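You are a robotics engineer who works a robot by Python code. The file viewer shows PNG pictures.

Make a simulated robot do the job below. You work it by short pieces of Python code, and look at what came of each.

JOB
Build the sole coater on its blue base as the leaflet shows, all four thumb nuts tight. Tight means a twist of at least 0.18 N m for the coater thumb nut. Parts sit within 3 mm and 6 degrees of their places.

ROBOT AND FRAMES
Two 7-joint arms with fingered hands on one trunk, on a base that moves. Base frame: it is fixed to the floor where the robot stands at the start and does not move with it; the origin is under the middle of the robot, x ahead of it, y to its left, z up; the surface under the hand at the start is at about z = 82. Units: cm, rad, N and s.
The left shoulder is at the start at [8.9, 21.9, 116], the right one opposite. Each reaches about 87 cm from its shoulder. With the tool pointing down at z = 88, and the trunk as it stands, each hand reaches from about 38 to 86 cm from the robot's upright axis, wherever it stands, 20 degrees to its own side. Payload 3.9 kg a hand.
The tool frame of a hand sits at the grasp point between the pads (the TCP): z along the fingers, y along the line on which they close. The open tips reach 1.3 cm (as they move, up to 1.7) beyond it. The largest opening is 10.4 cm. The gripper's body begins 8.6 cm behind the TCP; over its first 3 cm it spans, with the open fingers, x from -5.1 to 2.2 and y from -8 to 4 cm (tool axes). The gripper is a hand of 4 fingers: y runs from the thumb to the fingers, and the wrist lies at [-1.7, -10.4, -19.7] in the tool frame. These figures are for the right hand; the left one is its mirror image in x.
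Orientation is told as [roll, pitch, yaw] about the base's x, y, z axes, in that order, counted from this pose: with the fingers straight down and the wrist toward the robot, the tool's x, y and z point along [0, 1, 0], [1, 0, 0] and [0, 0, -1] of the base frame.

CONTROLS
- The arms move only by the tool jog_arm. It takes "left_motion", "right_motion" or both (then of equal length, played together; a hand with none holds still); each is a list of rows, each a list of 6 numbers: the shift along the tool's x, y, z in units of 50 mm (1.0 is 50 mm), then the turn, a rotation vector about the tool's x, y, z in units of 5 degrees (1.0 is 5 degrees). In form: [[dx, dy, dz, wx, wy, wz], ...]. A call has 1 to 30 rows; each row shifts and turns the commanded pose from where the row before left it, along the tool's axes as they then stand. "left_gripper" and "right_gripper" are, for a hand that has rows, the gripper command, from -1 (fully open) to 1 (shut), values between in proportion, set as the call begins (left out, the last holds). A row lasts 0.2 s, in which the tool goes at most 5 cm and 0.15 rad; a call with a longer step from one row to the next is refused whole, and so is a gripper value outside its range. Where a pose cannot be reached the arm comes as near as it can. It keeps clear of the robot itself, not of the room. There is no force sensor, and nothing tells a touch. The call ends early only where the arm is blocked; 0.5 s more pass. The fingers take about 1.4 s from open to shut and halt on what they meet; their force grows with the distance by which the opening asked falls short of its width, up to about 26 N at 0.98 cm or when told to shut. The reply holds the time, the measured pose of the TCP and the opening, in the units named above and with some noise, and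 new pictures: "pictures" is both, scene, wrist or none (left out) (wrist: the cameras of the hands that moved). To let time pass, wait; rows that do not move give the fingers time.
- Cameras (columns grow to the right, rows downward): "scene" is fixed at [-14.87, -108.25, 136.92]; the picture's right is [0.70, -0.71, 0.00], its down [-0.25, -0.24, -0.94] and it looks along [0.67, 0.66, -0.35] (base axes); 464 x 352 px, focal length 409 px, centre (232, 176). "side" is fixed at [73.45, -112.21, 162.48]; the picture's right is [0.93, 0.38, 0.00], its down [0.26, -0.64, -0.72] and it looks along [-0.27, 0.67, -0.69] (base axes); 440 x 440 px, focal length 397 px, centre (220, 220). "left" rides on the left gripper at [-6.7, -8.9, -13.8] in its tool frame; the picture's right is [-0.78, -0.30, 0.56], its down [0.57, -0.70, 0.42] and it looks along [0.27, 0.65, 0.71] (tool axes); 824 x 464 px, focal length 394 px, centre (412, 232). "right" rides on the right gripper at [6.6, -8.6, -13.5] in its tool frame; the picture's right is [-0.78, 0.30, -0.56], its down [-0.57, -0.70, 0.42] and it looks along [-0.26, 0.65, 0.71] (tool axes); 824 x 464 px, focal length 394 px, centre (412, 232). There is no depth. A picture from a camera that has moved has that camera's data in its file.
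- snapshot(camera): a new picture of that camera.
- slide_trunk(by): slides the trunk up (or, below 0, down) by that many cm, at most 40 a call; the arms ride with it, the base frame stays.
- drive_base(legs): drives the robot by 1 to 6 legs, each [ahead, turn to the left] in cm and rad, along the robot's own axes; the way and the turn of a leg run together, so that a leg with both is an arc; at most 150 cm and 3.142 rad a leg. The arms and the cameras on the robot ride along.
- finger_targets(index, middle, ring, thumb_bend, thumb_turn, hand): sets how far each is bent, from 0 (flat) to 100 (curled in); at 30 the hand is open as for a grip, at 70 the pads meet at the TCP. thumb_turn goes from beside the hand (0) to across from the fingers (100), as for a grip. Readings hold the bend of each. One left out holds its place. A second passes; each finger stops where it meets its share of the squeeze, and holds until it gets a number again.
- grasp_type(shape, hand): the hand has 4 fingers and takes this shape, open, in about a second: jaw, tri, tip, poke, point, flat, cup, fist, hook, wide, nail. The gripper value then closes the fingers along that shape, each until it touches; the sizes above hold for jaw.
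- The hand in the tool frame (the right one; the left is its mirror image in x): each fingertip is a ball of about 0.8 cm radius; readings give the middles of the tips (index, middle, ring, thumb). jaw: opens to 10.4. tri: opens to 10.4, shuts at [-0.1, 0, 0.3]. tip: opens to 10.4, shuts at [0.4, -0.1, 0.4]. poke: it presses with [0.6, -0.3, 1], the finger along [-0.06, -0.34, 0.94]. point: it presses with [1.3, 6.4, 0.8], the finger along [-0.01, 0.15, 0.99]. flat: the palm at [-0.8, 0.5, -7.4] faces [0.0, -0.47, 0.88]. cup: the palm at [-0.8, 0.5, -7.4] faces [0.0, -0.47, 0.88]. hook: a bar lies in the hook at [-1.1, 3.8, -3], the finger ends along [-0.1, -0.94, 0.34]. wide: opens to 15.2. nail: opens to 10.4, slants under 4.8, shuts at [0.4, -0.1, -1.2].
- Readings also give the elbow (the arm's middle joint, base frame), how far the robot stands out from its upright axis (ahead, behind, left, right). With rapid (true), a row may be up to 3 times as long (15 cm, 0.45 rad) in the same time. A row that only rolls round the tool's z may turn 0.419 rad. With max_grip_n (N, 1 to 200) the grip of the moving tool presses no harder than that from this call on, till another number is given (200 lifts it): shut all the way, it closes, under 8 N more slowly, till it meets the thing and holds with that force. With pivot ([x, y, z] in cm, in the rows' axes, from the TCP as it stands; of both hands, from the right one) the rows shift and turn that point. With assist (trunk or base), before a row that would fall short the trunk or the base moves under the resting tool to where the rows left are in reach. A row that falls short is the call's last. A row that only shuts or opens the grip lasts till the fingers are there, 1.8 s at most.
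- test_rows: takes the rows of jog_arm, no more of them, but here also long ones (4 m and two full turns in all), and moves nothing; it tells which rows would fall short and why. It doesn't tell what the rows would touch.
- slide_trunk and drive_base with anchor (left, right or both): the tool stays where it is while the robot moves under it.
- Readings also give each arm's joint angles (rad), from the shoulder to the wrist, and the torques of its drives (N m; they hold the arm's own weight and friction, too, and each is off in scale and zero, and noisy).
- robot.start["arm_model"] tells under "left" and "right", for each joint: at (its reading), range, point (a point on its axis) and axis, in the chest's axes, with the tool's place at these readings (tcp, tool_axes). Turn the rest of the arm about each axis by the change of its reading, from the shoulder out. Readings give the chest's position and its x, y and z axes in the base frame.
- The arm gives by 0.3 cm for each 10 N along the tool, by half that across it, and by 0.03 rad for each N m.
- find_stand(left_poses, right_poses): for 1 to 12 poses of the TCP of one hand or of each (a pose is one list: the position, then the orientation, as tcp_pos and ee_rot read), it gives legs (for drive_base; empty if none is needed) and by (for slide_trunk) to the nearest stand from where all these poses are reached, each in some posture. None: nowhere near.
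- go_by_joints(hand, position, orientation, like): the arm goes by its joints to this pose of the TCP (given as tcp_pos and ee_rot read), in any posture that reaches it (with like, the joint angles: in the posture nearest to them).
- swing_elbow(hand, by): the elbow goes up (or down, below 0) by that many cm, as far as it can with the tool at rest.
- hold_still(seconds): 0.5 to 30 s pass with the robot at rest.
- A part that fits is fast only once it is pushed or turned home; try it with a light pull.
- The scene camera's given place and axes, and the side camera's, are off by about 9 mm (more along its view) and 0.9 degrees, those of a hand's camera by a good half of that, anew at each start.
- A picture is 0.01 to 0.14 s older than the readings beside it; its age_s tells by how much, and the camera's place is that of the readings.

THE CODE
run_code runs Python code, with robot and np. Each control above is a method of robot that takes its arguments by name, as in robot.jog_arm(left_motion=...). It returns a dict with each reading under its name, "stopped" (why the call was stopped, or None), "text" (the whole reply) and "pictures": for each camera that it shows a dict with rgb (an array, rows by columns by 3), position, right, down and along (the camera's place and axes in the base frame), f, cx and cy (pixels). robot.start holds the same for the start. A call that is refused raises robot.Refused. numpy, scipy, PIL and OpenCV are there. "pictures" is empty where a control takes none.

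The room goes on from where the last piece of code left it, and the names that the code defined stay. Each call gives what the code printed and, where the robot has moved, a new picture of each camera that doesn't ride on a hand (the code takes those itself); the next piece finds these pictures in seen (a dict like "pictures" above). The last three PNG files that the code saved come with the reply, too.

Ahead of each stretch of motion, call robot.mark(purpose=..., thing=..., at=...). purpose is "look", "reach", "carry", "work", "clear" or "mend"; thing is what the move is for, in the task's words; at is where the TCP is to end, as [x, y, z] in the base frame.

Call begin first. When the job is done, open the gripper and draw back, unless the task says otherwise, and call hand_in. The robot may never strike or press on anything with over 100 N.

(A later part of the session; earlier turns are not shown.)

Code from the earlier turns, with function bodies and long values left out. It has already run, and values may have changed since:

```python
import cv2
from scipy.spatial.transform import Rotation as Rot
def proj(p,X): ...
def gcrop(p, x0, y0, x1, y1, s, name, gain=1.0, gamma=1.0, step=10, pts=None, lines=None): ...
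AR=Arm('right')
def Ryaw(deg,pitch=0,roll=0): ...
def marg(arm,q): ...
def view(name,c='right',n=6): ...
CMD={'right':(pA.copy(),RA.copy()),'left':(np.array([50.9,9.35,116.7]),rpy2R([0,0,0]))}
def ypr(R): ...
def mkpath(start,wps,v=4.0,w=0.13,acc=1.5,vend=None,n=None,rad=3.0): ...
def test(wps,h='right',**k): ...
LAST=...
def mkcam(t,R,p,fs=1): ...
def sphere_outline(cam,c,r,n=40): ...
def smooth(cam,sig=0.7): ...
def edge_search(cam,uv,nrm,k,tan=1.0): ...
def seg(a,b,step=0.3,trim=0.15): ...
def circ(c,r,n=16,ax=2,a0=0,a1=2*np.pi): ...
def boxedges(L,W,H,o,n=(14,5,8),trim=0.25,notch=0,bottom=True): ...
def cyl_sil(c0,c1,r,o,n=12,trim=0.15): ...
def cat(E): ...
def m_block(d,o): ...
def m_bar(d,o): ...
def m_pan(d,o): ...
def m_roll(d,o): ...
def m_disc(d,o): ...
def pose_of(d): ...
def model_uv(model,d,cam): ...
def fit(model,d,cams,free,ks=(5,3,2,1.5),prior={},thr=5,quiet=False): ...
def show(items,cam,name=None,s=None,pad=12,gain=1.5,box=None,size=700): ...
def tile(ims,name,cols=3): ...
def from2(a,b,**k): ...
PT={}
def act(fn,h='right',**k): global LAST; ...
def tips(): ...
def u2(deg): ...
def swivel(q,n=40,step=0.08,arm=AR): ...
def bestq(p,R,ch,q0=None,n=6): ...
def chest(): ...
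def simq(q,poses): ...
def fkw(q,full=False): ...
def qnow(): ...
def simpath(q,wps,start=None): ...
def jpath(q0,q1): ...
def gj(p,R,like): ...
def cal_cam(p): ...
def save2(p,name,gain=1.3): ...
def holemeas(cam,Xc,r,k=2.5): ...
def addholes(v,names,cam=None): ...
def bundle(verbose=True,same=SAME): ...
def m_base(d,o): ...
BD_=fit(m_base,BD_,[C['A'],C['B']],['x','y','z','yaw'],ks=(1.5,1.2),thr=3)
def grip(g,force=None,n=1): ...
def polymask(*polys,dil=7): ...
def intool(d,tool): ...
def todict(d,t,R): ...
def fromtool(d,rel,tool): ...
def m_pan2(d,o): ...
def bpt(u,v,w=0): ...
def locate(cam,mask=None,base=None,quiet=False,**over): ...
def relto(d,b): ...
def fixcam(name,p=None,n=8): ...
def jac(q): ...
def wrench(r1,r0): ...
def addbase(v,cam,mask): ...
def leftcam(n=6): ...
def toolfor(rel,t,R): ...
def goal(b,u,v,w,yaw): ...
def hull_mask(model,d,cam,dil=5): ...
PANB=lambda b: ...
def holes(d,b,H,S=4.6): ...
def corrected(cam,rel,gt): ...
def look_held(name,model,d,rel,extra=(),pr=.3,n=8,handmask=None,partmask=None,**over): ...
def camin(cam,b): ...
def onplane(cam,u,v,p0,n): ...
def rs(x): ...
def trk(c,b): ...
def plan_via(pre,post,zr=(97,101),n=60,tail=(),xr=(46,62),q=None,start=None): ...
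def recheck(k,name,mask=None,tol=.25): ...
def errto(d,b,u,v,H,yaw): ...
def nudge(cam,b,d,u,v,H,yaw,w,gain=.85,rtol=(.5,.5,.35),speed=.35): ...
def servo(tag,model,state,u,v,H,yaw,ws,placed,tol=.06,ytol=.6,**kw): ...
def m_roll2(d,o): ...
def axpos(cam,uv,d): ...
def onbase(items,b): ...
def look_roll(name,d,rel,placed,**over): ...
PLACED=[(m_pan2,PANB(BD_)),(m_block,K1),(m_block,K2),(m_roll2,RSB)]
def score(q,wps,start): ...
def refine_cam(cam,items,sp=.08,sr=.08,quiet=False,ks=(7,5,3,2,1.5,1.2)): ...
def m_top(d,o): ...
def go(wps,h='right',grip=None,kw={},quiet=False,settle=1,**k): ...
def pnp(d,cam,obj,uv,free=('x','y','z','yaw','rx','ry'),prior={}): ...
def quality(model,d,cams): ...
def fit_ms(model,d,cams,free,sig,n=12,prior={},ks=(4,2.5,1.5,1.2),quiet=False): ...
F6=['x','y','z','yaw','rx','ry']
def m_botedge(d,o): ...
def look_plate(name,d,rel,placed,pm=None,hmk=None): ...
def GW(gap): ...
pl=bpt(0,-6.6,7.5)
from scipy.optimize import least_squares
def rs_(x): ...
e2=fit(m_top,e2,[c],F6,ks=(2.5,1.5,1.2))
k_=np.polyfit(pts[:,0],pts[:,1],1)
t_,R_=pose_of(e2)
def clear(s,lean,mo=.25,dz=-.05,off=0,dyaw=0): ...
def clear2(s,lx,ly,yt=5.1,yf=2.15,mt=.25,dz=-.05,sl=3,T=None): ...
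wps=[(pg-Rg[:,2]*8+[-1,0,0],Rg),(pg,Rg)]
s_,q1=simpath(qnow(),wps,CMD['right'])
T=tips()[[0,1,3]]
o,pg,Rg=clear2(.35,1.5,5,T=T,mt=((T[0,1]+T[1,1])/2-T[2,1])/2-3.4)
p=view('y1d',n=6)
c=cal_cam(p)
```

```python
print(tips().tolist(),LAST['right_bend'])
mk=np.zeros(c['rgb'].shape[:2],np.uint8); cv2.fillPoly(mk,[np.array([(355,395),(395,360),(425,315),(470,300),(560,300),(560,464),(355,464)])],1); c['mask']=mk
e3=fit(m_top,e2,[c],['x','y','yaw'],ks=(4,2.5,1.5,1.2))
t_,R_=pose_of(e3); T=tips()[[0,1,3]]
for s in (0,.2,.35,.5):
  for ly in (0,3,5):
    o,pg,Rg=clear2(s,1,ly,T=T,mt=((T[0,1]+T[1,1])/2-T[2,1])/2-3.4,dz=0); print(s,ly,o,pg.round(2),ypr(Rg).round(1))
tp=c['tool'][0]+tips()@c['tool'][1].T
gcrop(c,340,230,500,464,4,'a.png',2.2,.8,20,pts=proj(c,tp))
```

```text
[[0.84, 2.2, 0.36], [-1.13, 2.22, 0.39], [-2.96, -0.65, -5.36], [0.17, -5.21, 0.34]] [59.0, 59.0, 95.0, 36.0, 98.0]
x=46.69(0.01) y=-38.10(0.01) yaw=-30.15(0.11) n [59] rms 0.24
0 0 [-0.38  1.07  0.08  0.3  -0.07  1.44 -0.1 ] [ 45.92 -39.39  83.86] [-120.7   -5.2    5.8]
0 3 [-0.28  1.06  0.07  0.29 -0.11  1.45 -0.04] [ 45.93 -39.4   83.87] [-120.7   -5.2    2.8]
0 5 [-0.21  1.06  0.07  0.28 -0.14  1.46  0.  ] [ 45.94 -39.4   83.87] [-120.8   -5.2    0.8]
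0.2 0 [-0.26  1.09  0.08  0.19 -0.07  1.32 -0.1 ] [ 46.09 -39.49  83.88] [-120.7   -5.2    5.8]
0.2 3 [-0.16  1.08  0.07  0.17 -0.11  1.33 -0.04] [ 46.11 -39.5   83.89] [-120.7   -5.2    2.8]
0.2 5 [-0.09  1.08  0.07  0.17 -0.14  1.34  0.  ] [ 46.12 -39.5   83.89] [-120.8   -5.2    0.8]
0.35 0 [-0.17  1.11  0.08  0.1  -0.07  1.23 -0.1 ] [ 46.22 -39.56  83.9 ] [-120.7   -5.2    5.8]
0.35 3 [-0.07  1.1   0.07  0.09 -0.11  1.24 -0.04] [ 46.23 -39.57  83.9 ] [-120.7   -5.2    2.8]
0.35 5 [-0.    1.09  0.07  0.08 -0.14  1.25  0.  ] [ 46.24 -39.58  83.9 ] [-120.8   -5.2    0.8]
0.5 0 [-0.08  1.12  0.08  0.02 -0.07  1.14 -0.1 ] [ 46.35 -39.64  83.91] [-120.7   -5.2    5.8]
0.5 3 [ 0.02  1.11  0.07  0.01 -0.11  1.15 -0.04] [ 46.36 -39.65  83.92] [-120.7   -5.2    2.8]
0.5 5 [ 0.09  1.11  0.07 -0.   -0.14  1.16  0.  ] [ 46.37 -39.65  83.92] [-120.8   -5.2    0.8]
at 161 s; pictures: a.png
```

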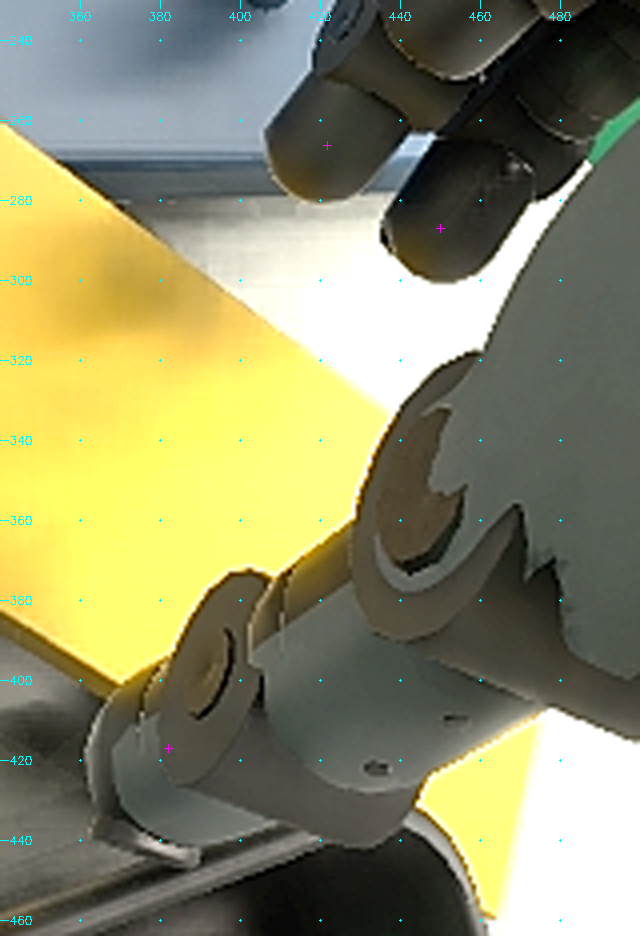

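```python
o,pg,Rg=clear2(.35,1,5,T=T,mt=((T[0,1]+T[1,1])/2-T[2,1])/2-3.4-.05,dz=0); print(o,pg)
go([(pg-Rg[:,2]*1.8,Rg),(pg,Rg,.7)],v=1.2,kw=dict(max_grip_n=8)); print(tips().tolist(),LAST['right_bend'])
p=view('y1e',n=4); c=cal_cam(p); c['mask']=mk
e4=fit(m_top,e3,[c],['x','y','yaw'],ks=(4,2.5,1.5,1.2))
t4,R4=pose_of(e4); tp=c['tool'][0]+tips()@c['tool'][1].T; print(((tp-t4)@R4).round(2))
show([(m_top,e3)],c,'a.png',box=(150,50,650,464),s=2,gain=1.3)
```

```text
[ 0.04  1.1   0.07  0.05 -0.14  1.21  0.  ] [ 46.219 -39.62   83.908]
t=162.2 right tcp [ 46.27 -39.59  83.9 ] ypr [-120.8   -5.3    1. ] err [ 0.05  0.03 -0.01] rerr [-0.15 -0.1  -0.06] gap 5.84 stop None q [ 0.17 -0.02  0.4   1.68 -0.84 -2.    1.69] ch 120.78
[[0.95, 2.07, 0.34], [-1.13, 2.22, 0.39], [-2.96, -0.65, -5.36], [0.17, -5.21, 0.34]] [60.0, 59.0, 95.0, 36.0, 98.0]
x=46.55(0.01) y=-38.15(0.01) yaw=-29.94(0.14) n [57] rms 0.31
[[ 1.42 -3.52 -0.46]
 [-0.66 -3.66 -0.33]
 [-1.96 -0.87  5.6 ]
 [ 0.69  3.76 -0.28]]
at 162 s; pictures: scene, side, a.png
```

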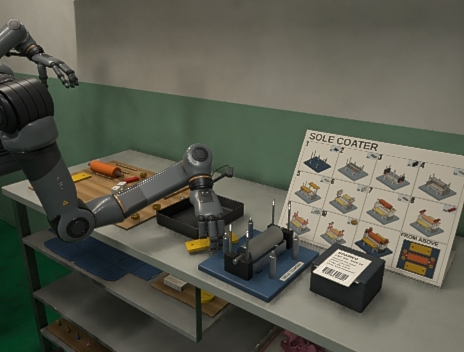

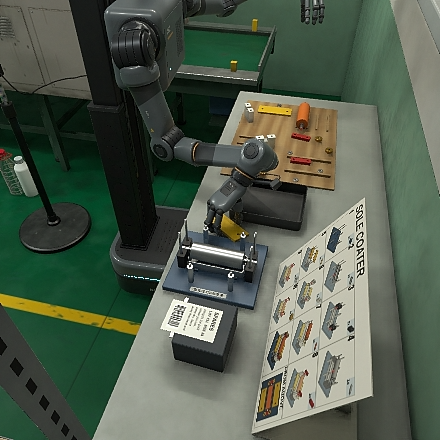

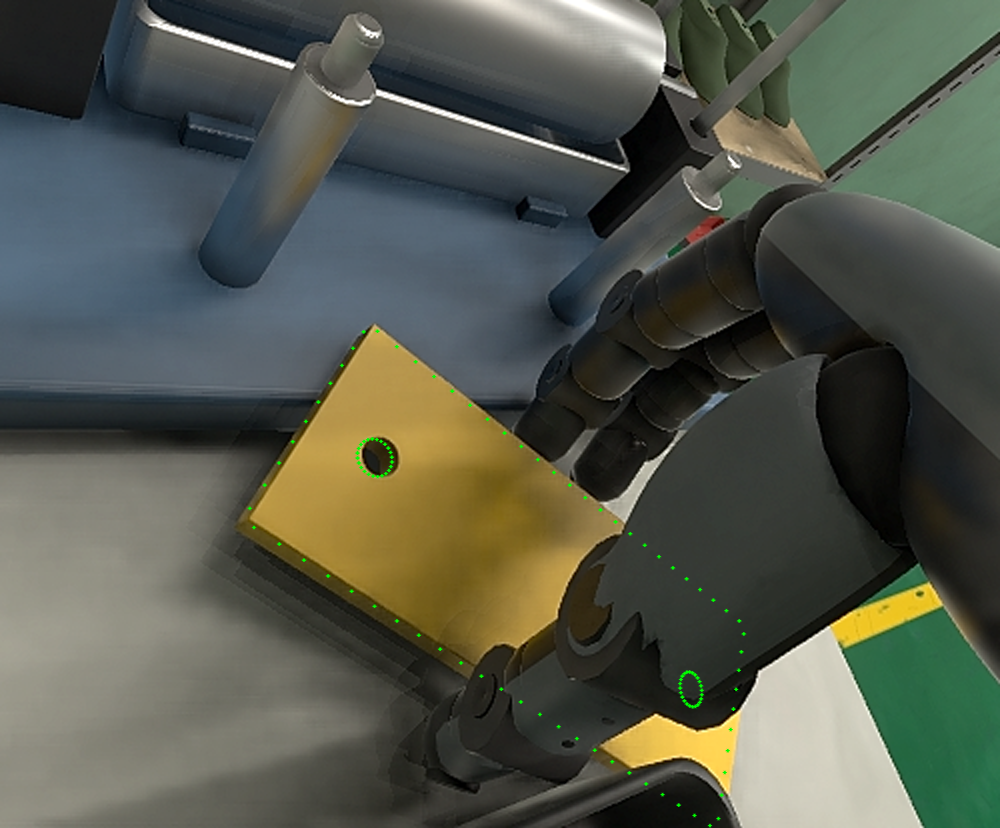

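```python
act('finger_targets',thumb_bend=52,hand='right'); print(tips().tolist(),LAST['right_bend'],LAST['right_finger_gap'])
p=view('y1f',n=3); c=cal_cam(p); c['mask']=mk
e5=fit(m_top,e4,[c],F6,ks=(5,3,2,1.5,1.2),prior=dict(z=.1,rx=1,ry=1))
t4,R4=pose_of(e5); tp=c['tool'][0]+tips()@c['tool'][1].T; print(((tp-t4)@R4).round(2))
show([(m_top,e5)],c,'a.png',box=(150,50,650,464),s=2,gain=1.3)
```

```text
[[0.84, 2.2, 0.36], [-1.13, 2.22, 0.39], [-2.96, -0.65, -5.36], [0.16, -4.38, 0.22]] [60.0, 59.0, 95.0, 44.0, 97.0] 5.1
x=46.64(0.03) y=-38.17(0.04) z=84.04(0.07) yaw=-29.58(0.24) rx=-8.91(0.52) ry=-7.41(0.30) n [38] rms 0.31
[[ 1.14 -3.59 -0.96]
 [-0.82 -3.6  -0.76]
 [-1.94 -1.09  5.33]
 [ 0.55  2.97 -0.33]]
at 163 s; pictures: scene, side, a.png
```

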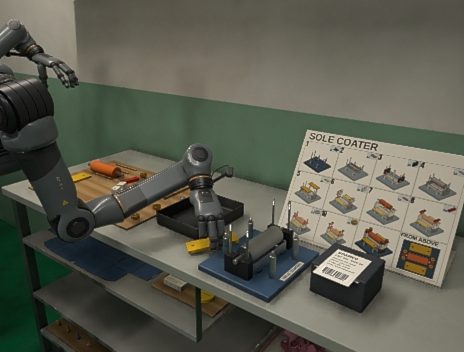

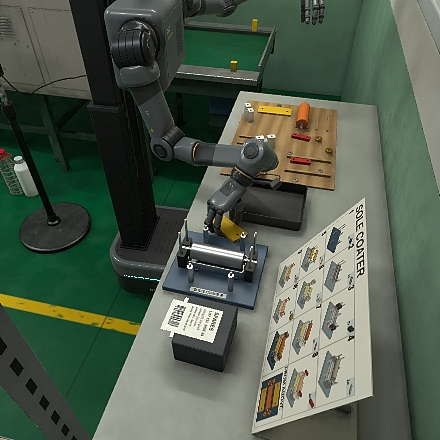

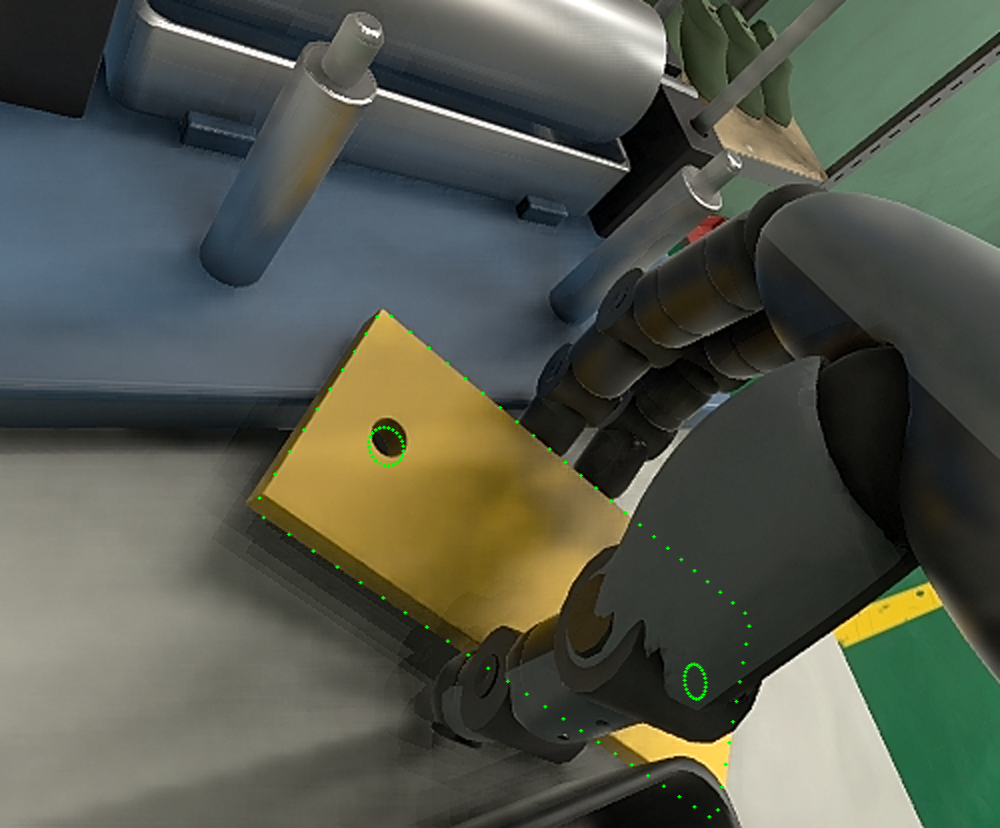

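```python
robot.mark(purpose='carry',thing='yellow plate',at=bpt(0,-6.6,6.2).tolist())
go([(pg+[0,0,1.5],Rg,.8),(pg+[.3,-.2,4.2],Rg,1.5)]); print(tips().tolist(),LAST['right_bend'],LAST['right_finger_gap'])
p=view('y1g',n=3); c=cal_cam(p)
gcrop(c,240,170,560,464,3,'a.png',1.3,1,20)
```

```text
t=164.7 right tcp [ 46.58 -39.7   87.91] ypr [-120.9   -5.3    0.9] err [ 0.06  0.12 -0.2 ] rerr [-0.12 -0.05 -0.12] gap 5.1 stop None q [ 0.27 -0.08  0.5   1.73 -0.99 -2.01  1.54] ch 120.78
[[0.84, 2.2, 0.36], [-1.07, 2.11, 0.43], [-2.96, -0.65, -5.36], [0.34, -4.42, 0.33]] [59.0, 59.0, 95.0, 44.0, 97.0] 5.1
at 165 s; pictures: scene, side, a.png
```

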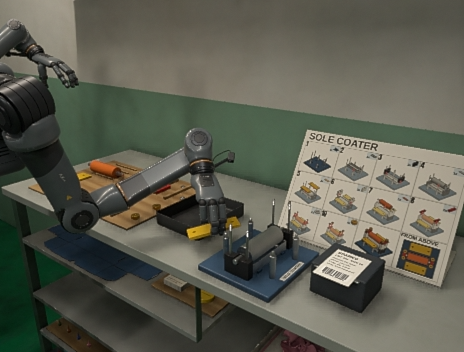

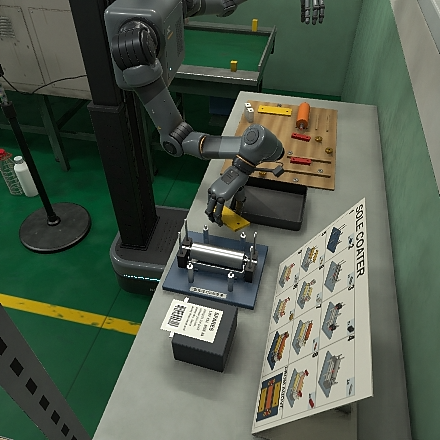

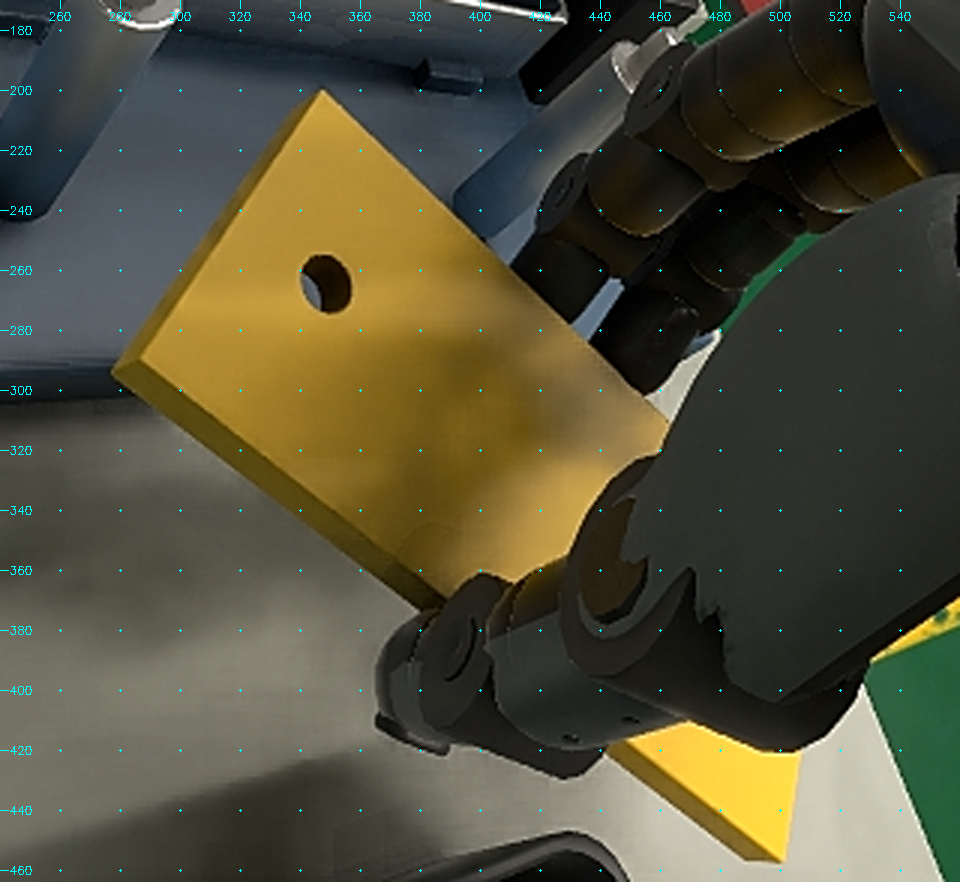

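```python
obj2=np.array([[6.6,-2.6,0],[6.6,2.6,0],[6.6,2.6,-.75],[5,0,0],[-6.6,2.6,0],[-6.6,2.6,-.75]],float)
uv=np.array([(347.3,199.3),(286.3,289),(277,294),(348.5,264.5),(502,457.5),(489,456.5)],float)
def rs_(x):
    R=Rot.from_euler('xyz',x[3:],degrees=True).as_matrix(); return (proj(c,x[:3]+obj2@R.T)-uv).ravel()
s=least_squares(rs_,[46.8,-38.4,88,-6,-12,-30]); print(s.x.round(2),np.abs(s.fun).max())
d=dict(e2,x=s.x[0],y=s.x[1],z=s.x[2],rx=s.x[3],ry=s.x[4],yaw=s.x[5])
YM2=np.zeros(c['rgb'].shape[:2],np.uint8); cv2.fillPoly(YM2,[np.array([(360,400),(372,370),(395,355),(422,348),(438,322),(458,310),(462,290),(500,250),(824,200),(824,464),(530,464),(520,425),(480,420),(462,416),(440,426),(430,435),(360,425)])],1)
c['mask']=YM2
d=fit(m_top,d,[c],F6,ks=(2,1.5,1.2)); rel=intool(d,c['tool']); print(rel[0].round(2),Rot.from_matrix(Ryaw(0).T@Ryaw(-90).T@Ryaw(0)@np.eye(3)).as_euler('xyz',degrees=True) if 0 else '')
t4,R4=pose_of(d); tp=c['tool'][0]+tips()@c['tool'][1].T; print(((tp-t4)@R4).round(2))
p=view('y1h',n=3); c2=cal_cam(p); c2['mask']=YM2
d2=fit(m_top,d,[c2],F6,ks=(3,2,1.5,1.2)); print(p.get('age_s'))
show([(m_top,d2)],c2,'a.png',box=(240,170,560,464),s=3,gain=1.3)
```

```text
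[ 46.71 -38.63  87.84  -4.33  -9.87 -31.67] 0.32994928593211625
x=46.72(0.02) y=-38.60(0.01) z=87.84(0.02) yaw=-31.57(0.11) rx=-4.16(0.19) ry=-10.29(0.17) n [68] rms 0.23
[-0.44 -1.09  0.04] 
[[ 1.3  -3.27 -0.48]
 [-0.6  -3.22 -0.24]
 [-1.6  -0.4   5.74]
 [ 0.63  3.34 -0.47]]
x=46.72(0.02) y=-38.60(0.01) z=87.84(0.02) yaw=-31.57(0.11) rx=-4.16(0.19) ry=-10.29(0.17) n [68] rms 0.23
0.116
at 165 s; pictures: a.png
```

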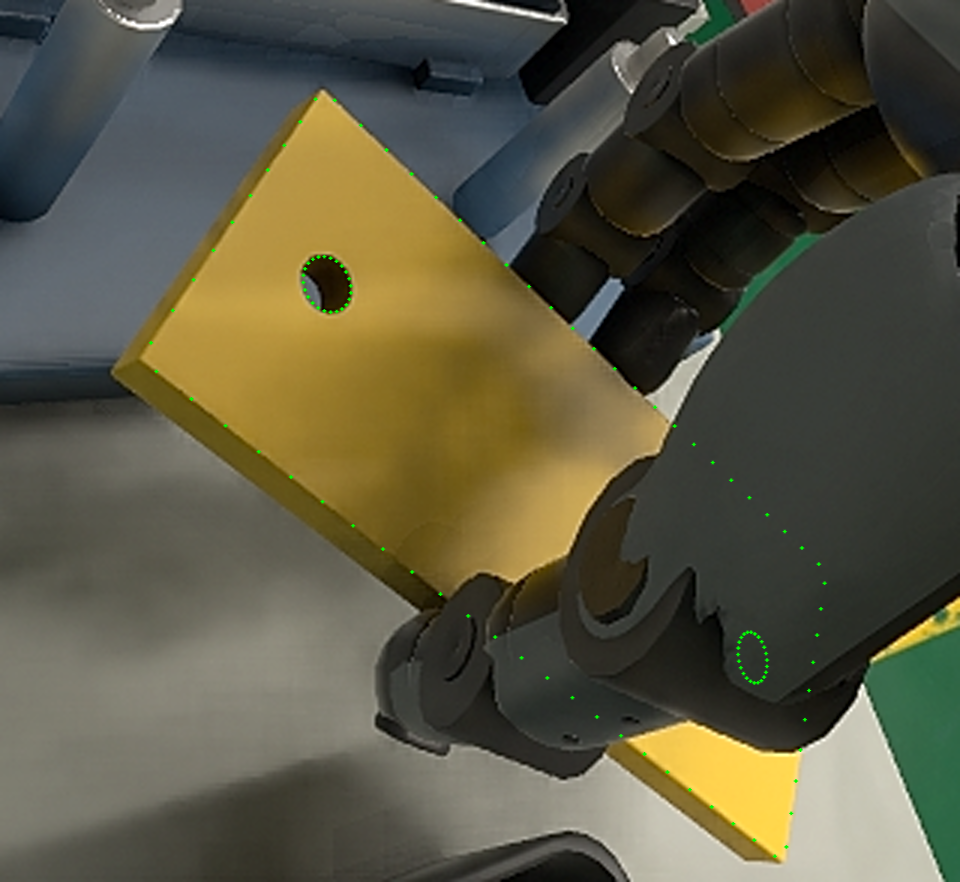

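```python
d=d2; rel=intool(d,c2['tool']); c=c2
def pw(u,v,w,yaw=0,b=None,rel_=None): return toolfor(rel if rel_ is None else rel_,*goal(BD_ if b is None else b,u,v,w,yaw))
print(relto(d,BD_))
wps=[pw(-.5,12.5,10.5,-12),pw(0,3,14,0),pw(0,-6.6,12,0),pw(0,-6.6,7.5+.75,0)+(2,)]
for w_ in wps: print(w_[0].round(2),ypr(w_[1]).round(1))
print(simpath(qnow(),wps,CMD['right'])[0]); test(wps+[pw(0,-6.6,6.25)])
po=mkpath(CMD['right'],wps,v=3,w=.1); 
cn=np.array([[a*6.6,b_*2.6,-.75] for a in(1,-1) for b_ in(1,-1)])
for x in po:
    dd=fromtool(d,rel,x); tt,RR=intool(dd,pose_of(BD_)); C=tt+cn@RR.T; print(C.min(0).round(1),C.max(0).round(1))
```

```text
(array([-1.087, 14.049,  4.263]), array([ -4.16 , -10.294, -38.487]))
[ 47.86 -41.19  94.06] [-93.5  -0.9  -9.3]
[ 49.72 -50.46  97.56] [-81.5  -0.9  -9.3]
[ 50.88 -59.99  95.56] [-81.5  -0.9  -9.3]
[ 50.88 -59.99  91.81] [-81.5  -0.9  -9.3]
err 0.000 marg 0.03 q2max 0.40 q6max -1.62 end [ 0.37  0.37  0.79  1.47 -0.59 -1.62  0.69] elb [ 27. -29.  97.]
every row is in reach
right fingertips at the last pose, as now bent (base frame): [[52.0, -62.1, 89.2], [50.1, -62.3, 89.6], [48.7, -59.5, 95.6], [50.5, -55.6, 89.3]]
[-7.8  7.8  3. ] [ 5.8 19.7  5.5]
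[-7.9  7.9  4.3] [ 6.1 19.1  6.3]
[-7.8  8.   5.7] [ 6.3 18.5  7.2]
[-7.8  8.2  7.2] [ 6.4 17.8  8.1]
[-7.6  8.4  8.6] [ 6.5 17.   9. ]
[-7.5  7.7  9.9] [ 6.5 15.3  9.9]
[-7.2  5.7 11. ] [ 6.6 12.6 11. ]
[-7.   3.3 12. ] [ 6.6  9.5 12. ]
[-6.7  1.  12.8] [ 6.6  6.4 12.8]
[-6.6 -1.7 12.8] [ 6.6  3.5 12.8]
[-6.6 -4.6 12.2] [ 6.6  0.6 12.2]
[-6.6 -7.4 11.6] [ 6.6 -2.2 11.6]
[-6.6 -9.  10.6] [ 6.6 -3.8 10.6]
[-6.6 -9.2  8.8] [ 6.6 -4.   8.8]
[-6.6 -9.2  7.5] [ 6.6 -4.   7.5]
at 165 s; pictures: scene, side
```

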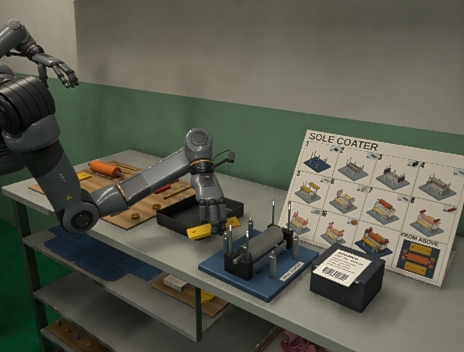

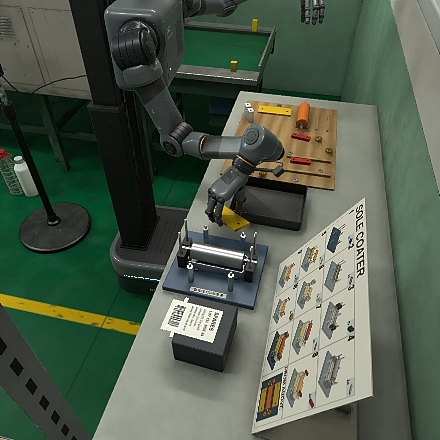

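```python
wps=[pw(-.5,13.9,10.5,-12),pw(0,3,14,0),pw(0,-6.6,12,0),pw(0,-6.6,7.5+.75,0)+(2,)]
go(wps,v=3,w=.1,acc=1.2); print(tips().tolist())
p=view('y1i',n=8); c=cal_cam(p); dd=fromtool(d,rel,c['tool'])
show([(m_top,dd),(m_base,dict(BD_,lugs=0))],c,'a.png',box=(60,0,700,464),s=2,gain=1.3)
```

```text
t=168.3 right tcp [ 50.94 -60.    91.62] ypr [-81.8  -1.   -9.5] err [ 0.06 -0.01 -0.19] rerr [-0.13  0.14 -0.26] gap 5.1 stop None q [ 0.39  0.35  0.82  1.46 -0.62 -1.6   0.68] ch 120.82
[[0.84, 2.2, 0.36], [-1.07, 2.11, 0.43], [-2.96, -0.65, -5.36], [0.34, -4.42, 0.33]]
at 168 s; pictures: scene, side, a.png
```

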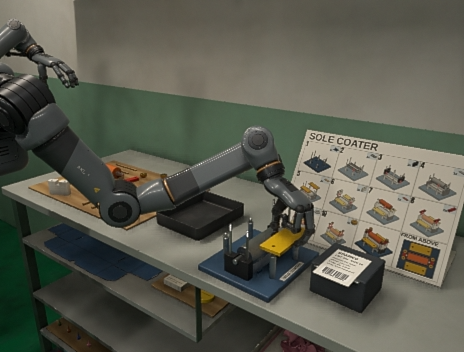

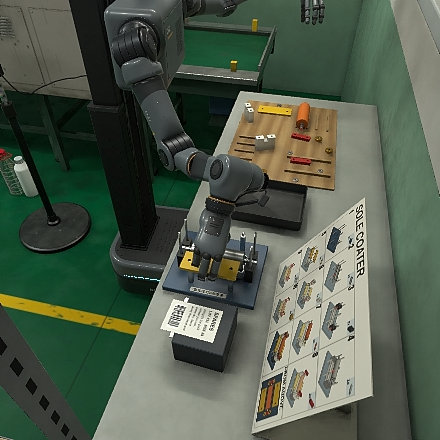

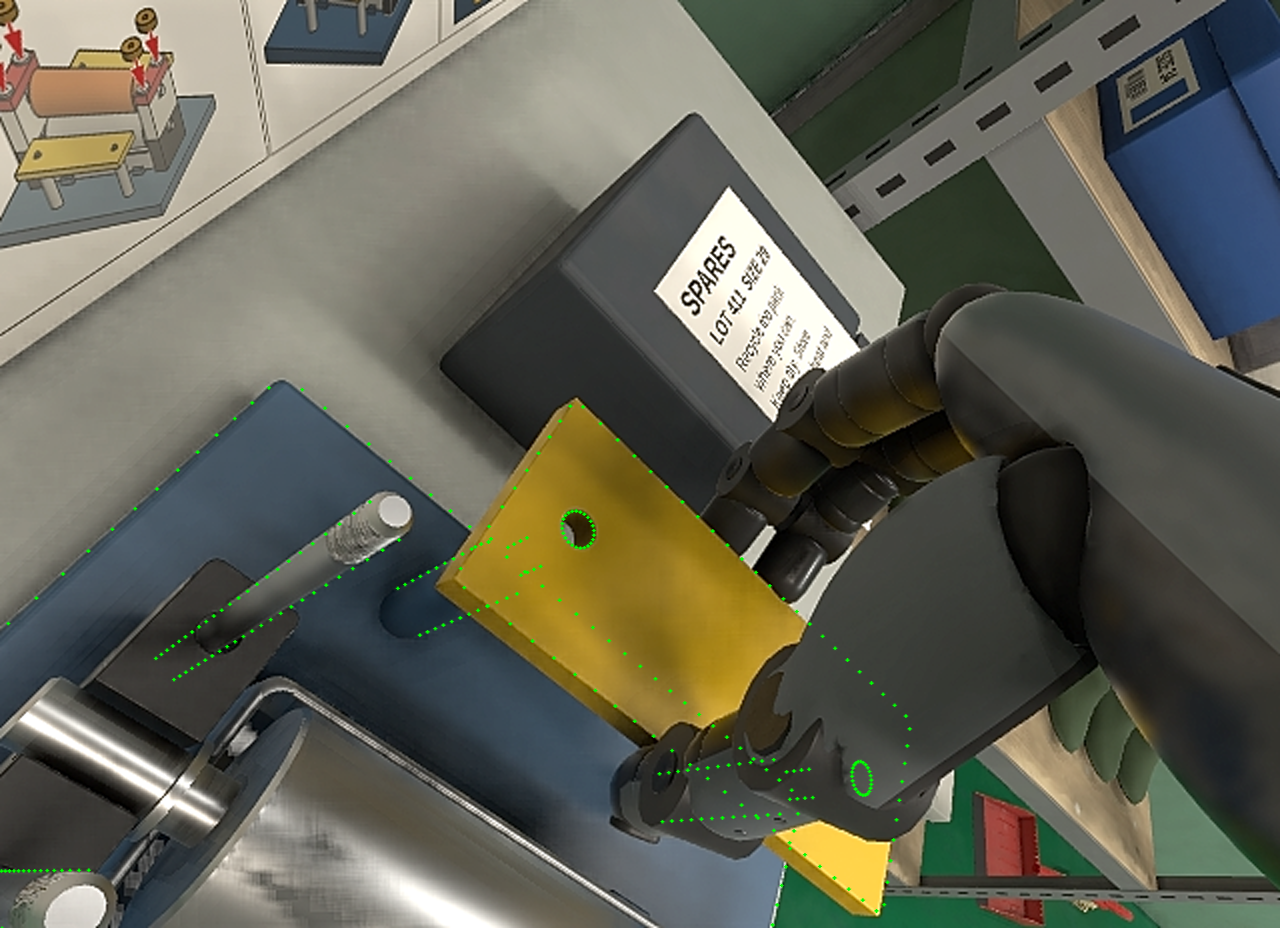

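```python
HY2=YM2|polymask([np.array([(410,270),(425,225),(470,180),(530,140),(824,140),(824,464),(470,464),(430,330)])]) if 0 else YM2.copy()
cv2.fillPoly(HY2,[np.array([(405,270),(420,220),(465,178),(530,138),(824,138),(824,400),(470,400)])],1)
def look_plate2(name,d,rel,p=None,refit=True):
    p=view(name,n=8) if p is None else p; c=cal_cam(p); e=fromtool(d,rel,c['tool']); c['mask']=YM2
    mk=HY2|hull_mask(m_bar,e,c)
    for m_,d_ in PLACED: mk=mk|hull_mask(m_,d_,c,3)
    b=locate(c,mk,quiet=False,lugs=0)
    e2=fit(m_top,e,[c],F6,ks=(2,1.5,1.2),prior=dict(z=.02,rx=.3,ry=.3),quiet=False)
    return c,b,e2,intool(e2,c['tool'])
c,b,dd,rel2=look_plate2('y1i',d,rel,p)
print(rel2[0].round(2),errto(dd,b,0,-6.6,.75,0)); print(holes(dd,b,.75,10))
show([(m_top,dd),(m_base,b)],c,'a.png',box=(0,170,520,464),s=3,gain=1.3)
```

```text
x=49.50(0.01) y=-52.39(0.02) z=83.49(0.03) yaw=6.93(0.05) rx=0.01(0.07) ry=0.08(0.04) n [56] rms 0.19
x=50.31(0.01) y=-58.98(0.01) z=91.67(0.02) yaw=6.52(0.09) rx=-0.36(0.15) ry=-0.33(0.13) n [67] rms 0.26
[-0.41 -1.12  0.02] (array([ 0.003, -0.036,  7.432]), array([-0.374, -0.415, -0.406]))
(array([[ 5.003, -6.671,  7.469],
       [-4.997, -6.6  ,  7.396]]), array([-0.373, -0.416, -0.404]))
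at 168 s; pictures: a.png
```

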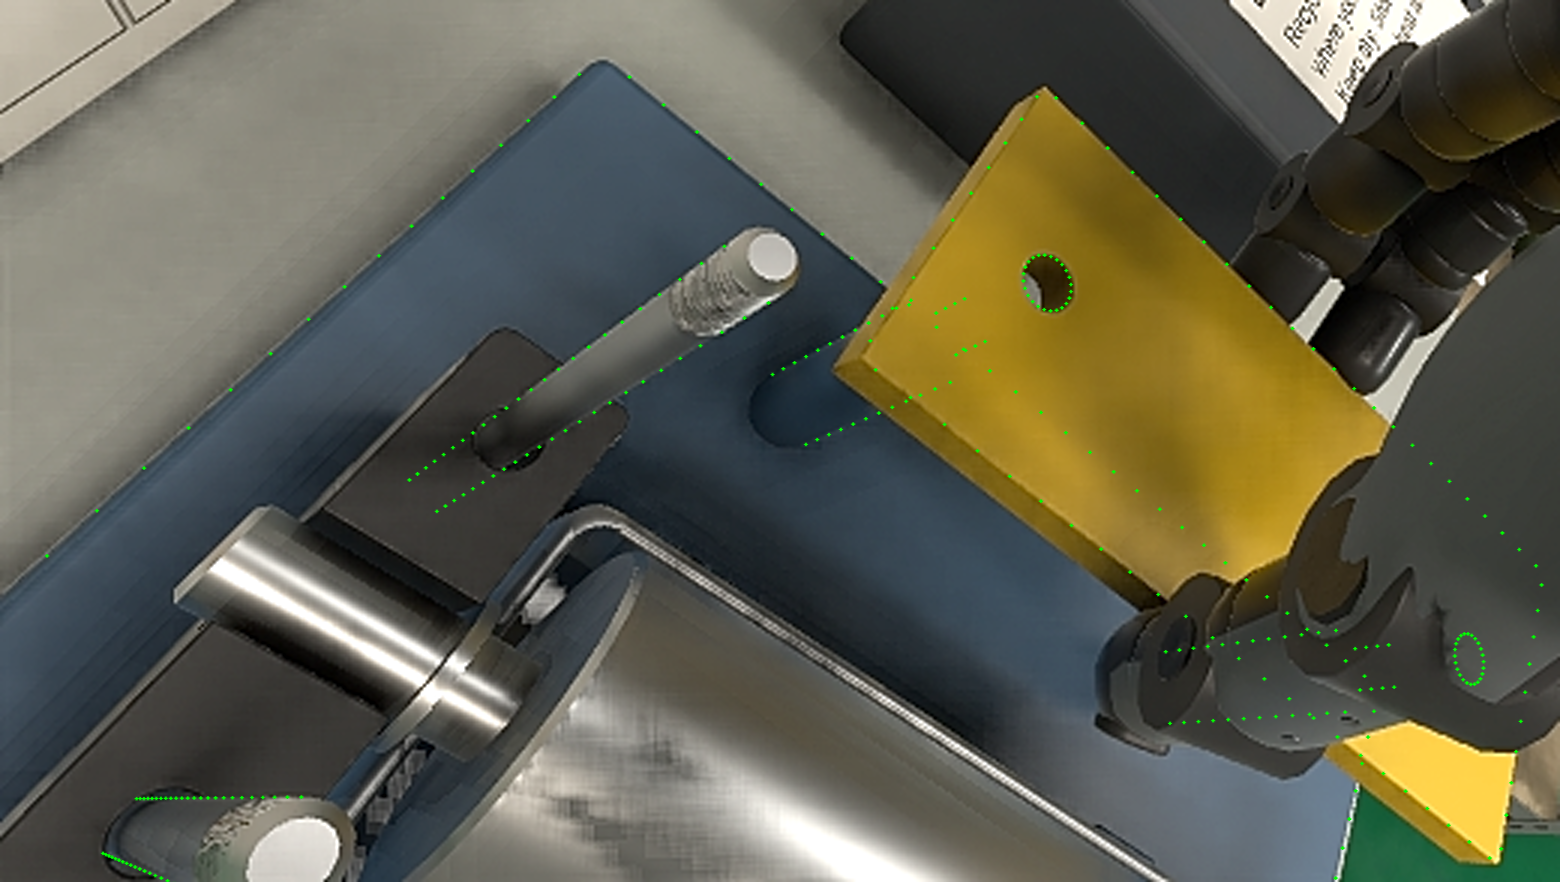

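```python
d,rel=dd,rel2
go([nudge(c,b,d,0,-6.6,.75,0,6.8,rtol=(.5,.5,.3))],v=.35)
c,b,d,rel=look_plate2('y1j',d,rel); er,r=errto(d,b,0,-6.6,.75,0); print(er.round(3),r.round(2),holes(d,b,.75,10)[0].round(2))
ims=[show([(m_top,d),(m_base,b)],c,box=(200,170,520,464),s=2,gain=1.3)]
if np.abs(holes(d,b,.75,10)[0][:,:2]-[[5,-6.6],[-5,-6.6]]).max()<.13:
    go([nudge(c,b,d,0,-6.6,.75,0,5.95,rtol=(.6,.6,.4))],v=.25)
    c,b,d,rel=look_plate2('y1k',d,rel); er,r=errto(d,b,0,-6.6,.75,0); print(er.round(3),r.round(2),holes(d,b,.75,10)[0].round(2),rel[0].round(2))
    ims.append(show([(m_top,d),(m_base,b)],c,box=(200,170,520,464),s=2,gain=1.3))
tile(ims,'a.png')
```

```text
t=169.0 right tcp [ 50.82 -59.98  91.15] ypr [-81.2  -1.   -9.5] err [-0.06 -0.03 -0.03] rerr [-0.12  0.09 -0.15] gap 5.1 stop None q [ 0.38  0.34  0.82  1.46 -0.61 -1.59  0.68] ch 120.82
x=49.45(0.01) y=-52.33(0.02) z=83.56(0.03) yaw=6.92(0.05) rx=-0.01(0.07) ry=0.08(0.03) n [52] rms 0.18
x=50.23(0.01) y=-58.89(0.01) z=91.12(0.02) yaw=7.18(0.09) rx=-0.30(0.15) ry=-0.67(0.13) n [66] rms 0.23
[-0.02  -0.012  6.811] [-0.29 -0.75  0.26] [[ 4.98 -6.59  6.88]
 [-5.02 -6.63  6.75]]
t=170.2 right tcp [ 50.89 -60.02  90.3 ] ypr [-81.3  -0.9 -10.1] err [-0.02 -0.08 -0.01] rerr [-0.02  0.04 -0.21] gap 5.1 stop None q [ 0.37  0.34  0.81  1.44 -0.62 -1.58  0.69] ch 120.82
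x=49.50(0.00) y=-52.42(0.02) z=83.61(0.03) yaw=6.86(0.06) rx=-0.00(0.07) ry=0.11(0.03) n [49] rms 0.16
x=50.32(0.01) y=-58.89(0.01) z=90.39(0.02) yaw=6.93(0.09) rx=-0.15(0.15) ry=-0.19(0.13) n [67] rms 0.27
[0.032 0.07  6.034] [-0.15 -0.3   0.07] [[ 5.03 -6.52  6.06]
 [-4.97 -6.54  6.01]] [-0.43 -1.13  0.02]
at 170 s; pictures: scene, side, a.png
```

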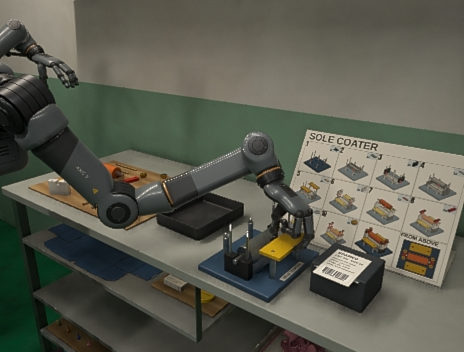

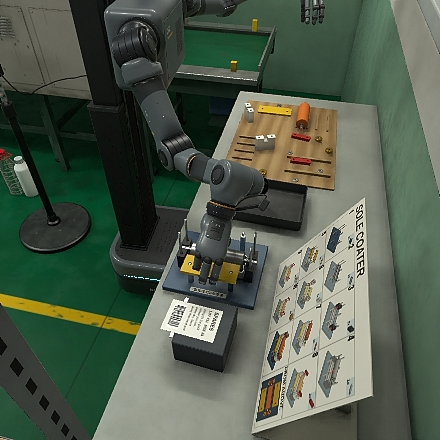

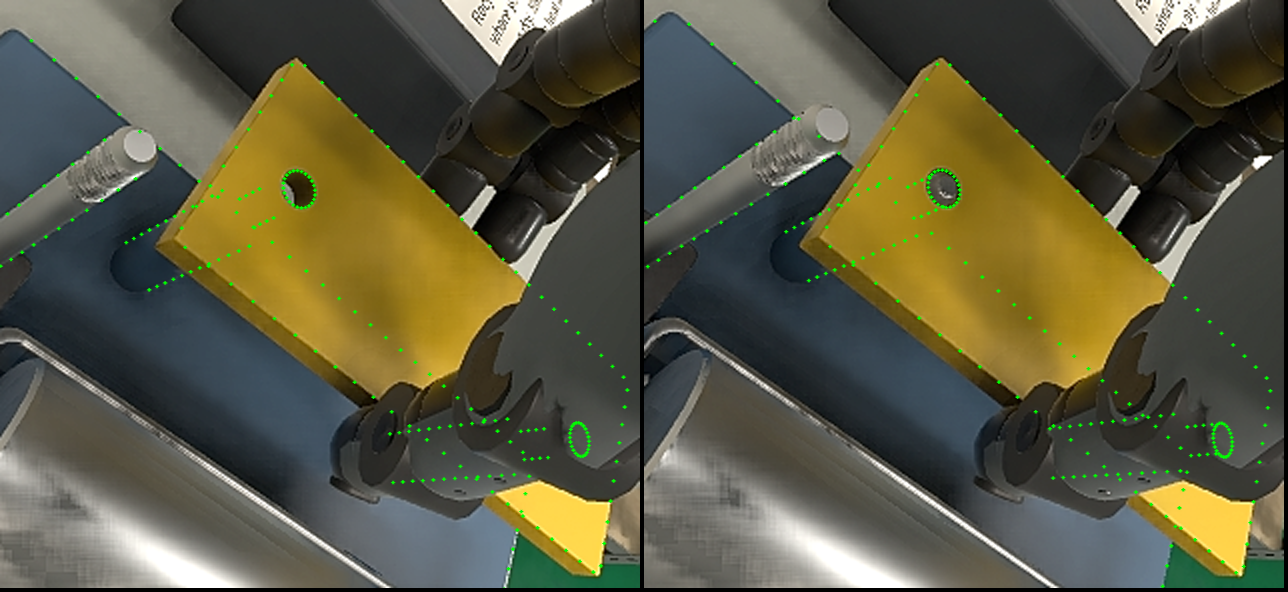

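```python
go([nudge(c,b,d,0,-6.6,.75,0,5.47,gain=.5,rtol=(.8,.8,.5))],v=.3)
robot.mark(purpose='clear',thing='yellow plate',at=(CMD['right'][0]+[0,0,8]).tolist())
act('finger_targets',index=54,middle=54,thumb_bend=40,hand='right'); print(tips().tolist(),LAST['right_finger_gap'])
c,b,d,rel=look_plate2('y1l',d,rel); er,r=errto(d,b,0,-6.6,.75,0); print(er.round(3),r.round(2),holes(d,b,.75,10)[0].round(2))
show([(m_top,d),(m_base,b)],c,'a.png',box=(200,170,520,464),s=3,gain=1.3)
Y2=PT['y2'][1]; P2=np.array([Y2['x'],Y2['y'],0]); yw2=Y2['yaw']+90
c0,R0=CMD['right']
pre=[(c0+[0,0,9],R0,2.5)]
post=[(P2+[0,0,92],Ryaw(yw2))]
wps=plan_via(pre,post,tail=[(P2+[0,0,84],Ryaw(yw2))],zr=(98,104),xr=(46,64),n=80)
print(simpath(qnow(),wps+[(P2+[0,0,84],Ryaw(yw2))],CMD['right'])[0])
```

```text
t=170.8 right tcp [ 50.93 -59.88  89.93] ypr [-81.3  -1.  -10. ] err [0.04 0.1  0.18] rerr [-0.12 -0.09 -0.21] gap 5.1 stop None q [ 0.37  0.34  0.81  1.43 -0.62 -1.57  0.7 ] ch 120.83
[[0.94, 2.82, 0.38], [-1.11, 2.93, 0.39], [-2.96, -0.65, -5.36], [0.13, -4.87, 0.32]] 6.2
x=49.55(0.01) y=-52.34(0.02) z=83.60(0.03) yaw=6.91(0.06) rx=-0.00(0.07) ry=0.08(0.04) n [47] rms 0.16
x=50.32(0.01) y=-58.84(0.02) z=89.87(0.02) yaw=6.35(0.16) rx=-0.14(0.29) ry=-0.56(0.17) n [28] rms 0.29
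[-0.016  0.055  5.516] [-0.15 -0.63 -0.56] [[ 4.98 -6.59  5.57]
 [-5.02 -6.5   5.46]]
via [ 45.8 -14.8  98. ] 50.0 marg 0.03 [ 0.53 -0.35 -1.06  1.19 -0.37 -1.56  1.07] 30
err 0.000 marg 0.03 q2max 0.41 q6max -1.56 end [ 0.54 -0.34 -1.07  1.2  -0.36 -1.56  1.08] elb [22. -4. 98.]
at 172 s; pictures: scene, side, a.png
```

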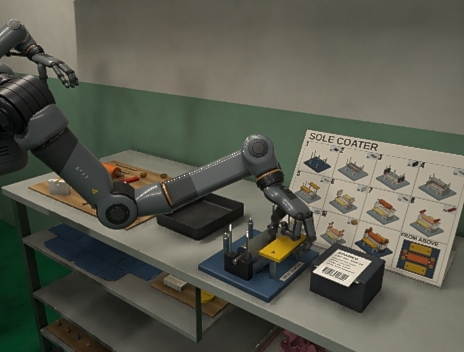

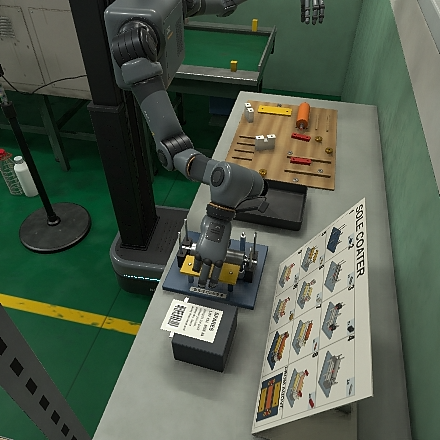

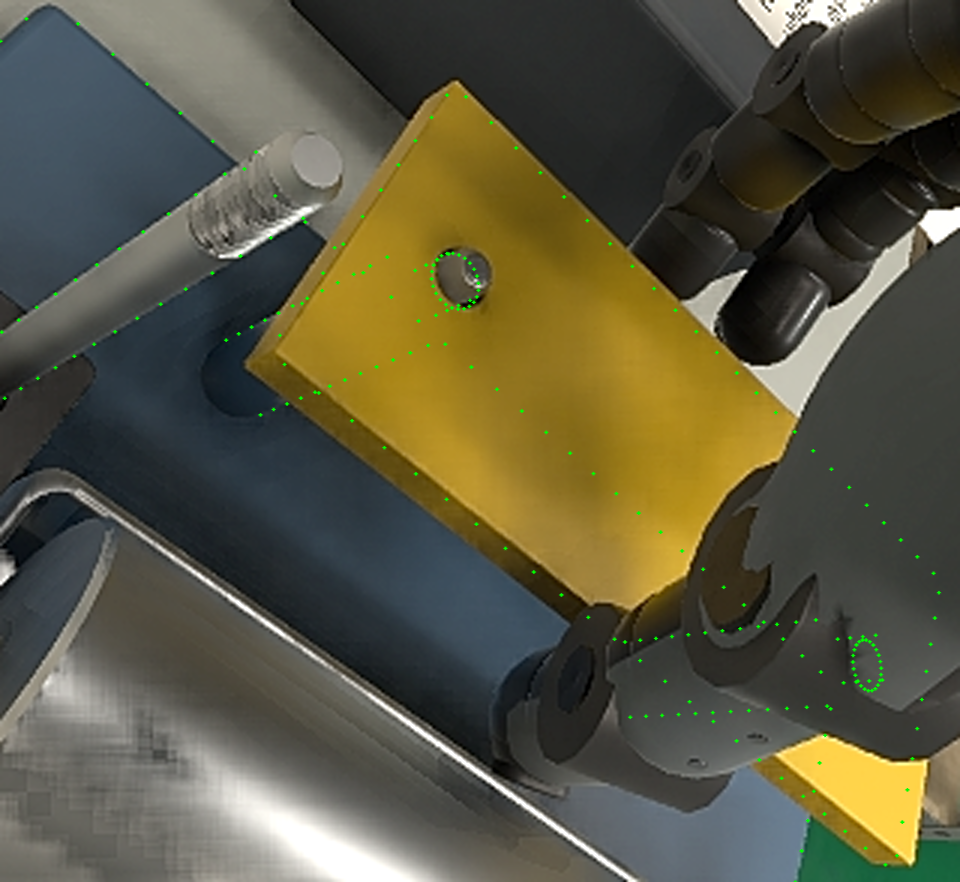

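```python
c['mask']=cv2.dilate(YM2,np.ones((15,15),np.uint8))
d3=fit_ms(m_top,d,[c],F6,dict(x=.15,y=.15,z=.1,yaw=.5,rx=.5,ry=.5)) if 0 else fit(m_top,dict(d,y=d['y']-.12),[c],F6,ks=(4,3,2,1.5,1.2),prior=dict(z=.3,rx=2,ry=2))
print(errto(d3,b,0,-6.6,.75,0)); show([(m_top,d3)],c,'a.png',box=(260,170,520,464),s=3,gain=1.3)
q1=np.array([0.54,-0.34,-1.07,1.2,-0.36,-1.56,1.08])
for q in swivel(q1)[::2]: print(q.round(2),round(marg(AR,q),2),fkw(q,True)[2][3].round())
```

```text
x=50.36(0.02) y=-58.96(0.05) z=89.96(0.07) yaw=7.15(0.21) rx=-0.86(0.42) ry=-0.14(0.37) n [54] rms 0.20
(array([ 0.002, -0.083,  5.61 ]), array([-0.856, -0.218,  0.233]))
[ 0.54 -0.34 -1.07  1.2  -0.36 -1.56  1.08] 0.06 [22. -4. 98.]
[ 0.61 -0.29 -1.13  1.22 -0.26 -1.59  1.14] 0.11 [24. -5. 99.]
[ 0.68 -0.25 -1.18  1.25 -0.16 -1.61  1.2 ] 0.16 [ 25.  -5. 100.]
[ 0.75 -0.2  -1.24  1.27 -0.06 -1.62  1.27] 0.2 [ 27.  -6. 100.]
[ 0.83 -0.17 -1.3   1.29  0.05 -1.62  1.34] 0.24 [ 29.  -6. 102.]
[ 0.9  -0.13 -1.36  1.32  0.14 -1.62  1.41] 0.27 [ 31.  -6. 103.]
[ 0.98 -0.1  -1.42  1.34  0.24 -1.62  1.47] 0.3 [ 32.  -6. 104.]
[ 1.06 -0.07 -1.48  1.36  0.34 -1.6   1.54] 0.33 [ 33.  -6. 106.]
[ 1.14 -0.05 -1.54  1.38  0.44 -1.58  1.61] 0.35 [ 35.  -6. 108.]
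[ 1.23 -0.04 -1.6   1.4   0.53 -1.55  1.68] 0.36 [ 36.  -5. 110.]
[ 1.31 -0.03 -1.66  1.42  0.62 -1.51  1.74] 0.37 [ 36.  -5. 112.]
[ 1.4  -0.02 -1.72  1.43  0.71 -1.46  1.8 ] 0.38 [ 37.  -4. 114.]
[ 1.49 -0.03 -1.78  1.44  0.8  -1.41  1.86] 0.37 [ 37.  -3. 116.]
[ 1.58 -0.04 -1.84  1.46  0.88 -1.35  1.92] 0.36 [ 37.  -2. 119.]
[ 1.67 -0.06 -1.9   1.46  0.97 -1.29  1.97] 0.35 [ 36.  -1. 121.]
[ 1.76 -0.08 -1.96  1.47  1.05 -1.22  2.01] 0.32 [ 35.  -0. 123.]
[ 1.85 -0.11 -2.02  1.48  1.13 -1.14  2.05] 0.29 [ 34.   1. 125.]
[ 1.94 -0.15 -2.07  1.48  1.21 -1.07  2.09] 0.26 [ 33.   2. 126.]
[ 2.03 -0.19 -2.12  1.48  1.29 -0.99  2.12] 0.21 [ 31.   3. 128.]
[ 2.11 -0.24 -2.17  1.48  1.37 -0.91  2.14] 0.17 [ 30.   4. 129.]
[ 2.19 -0.29 -2.21  1.48  1.46 -0.83  2.16] 0.11 [ 28.   5. 130.]
at 172 s; pictures: a.png
```

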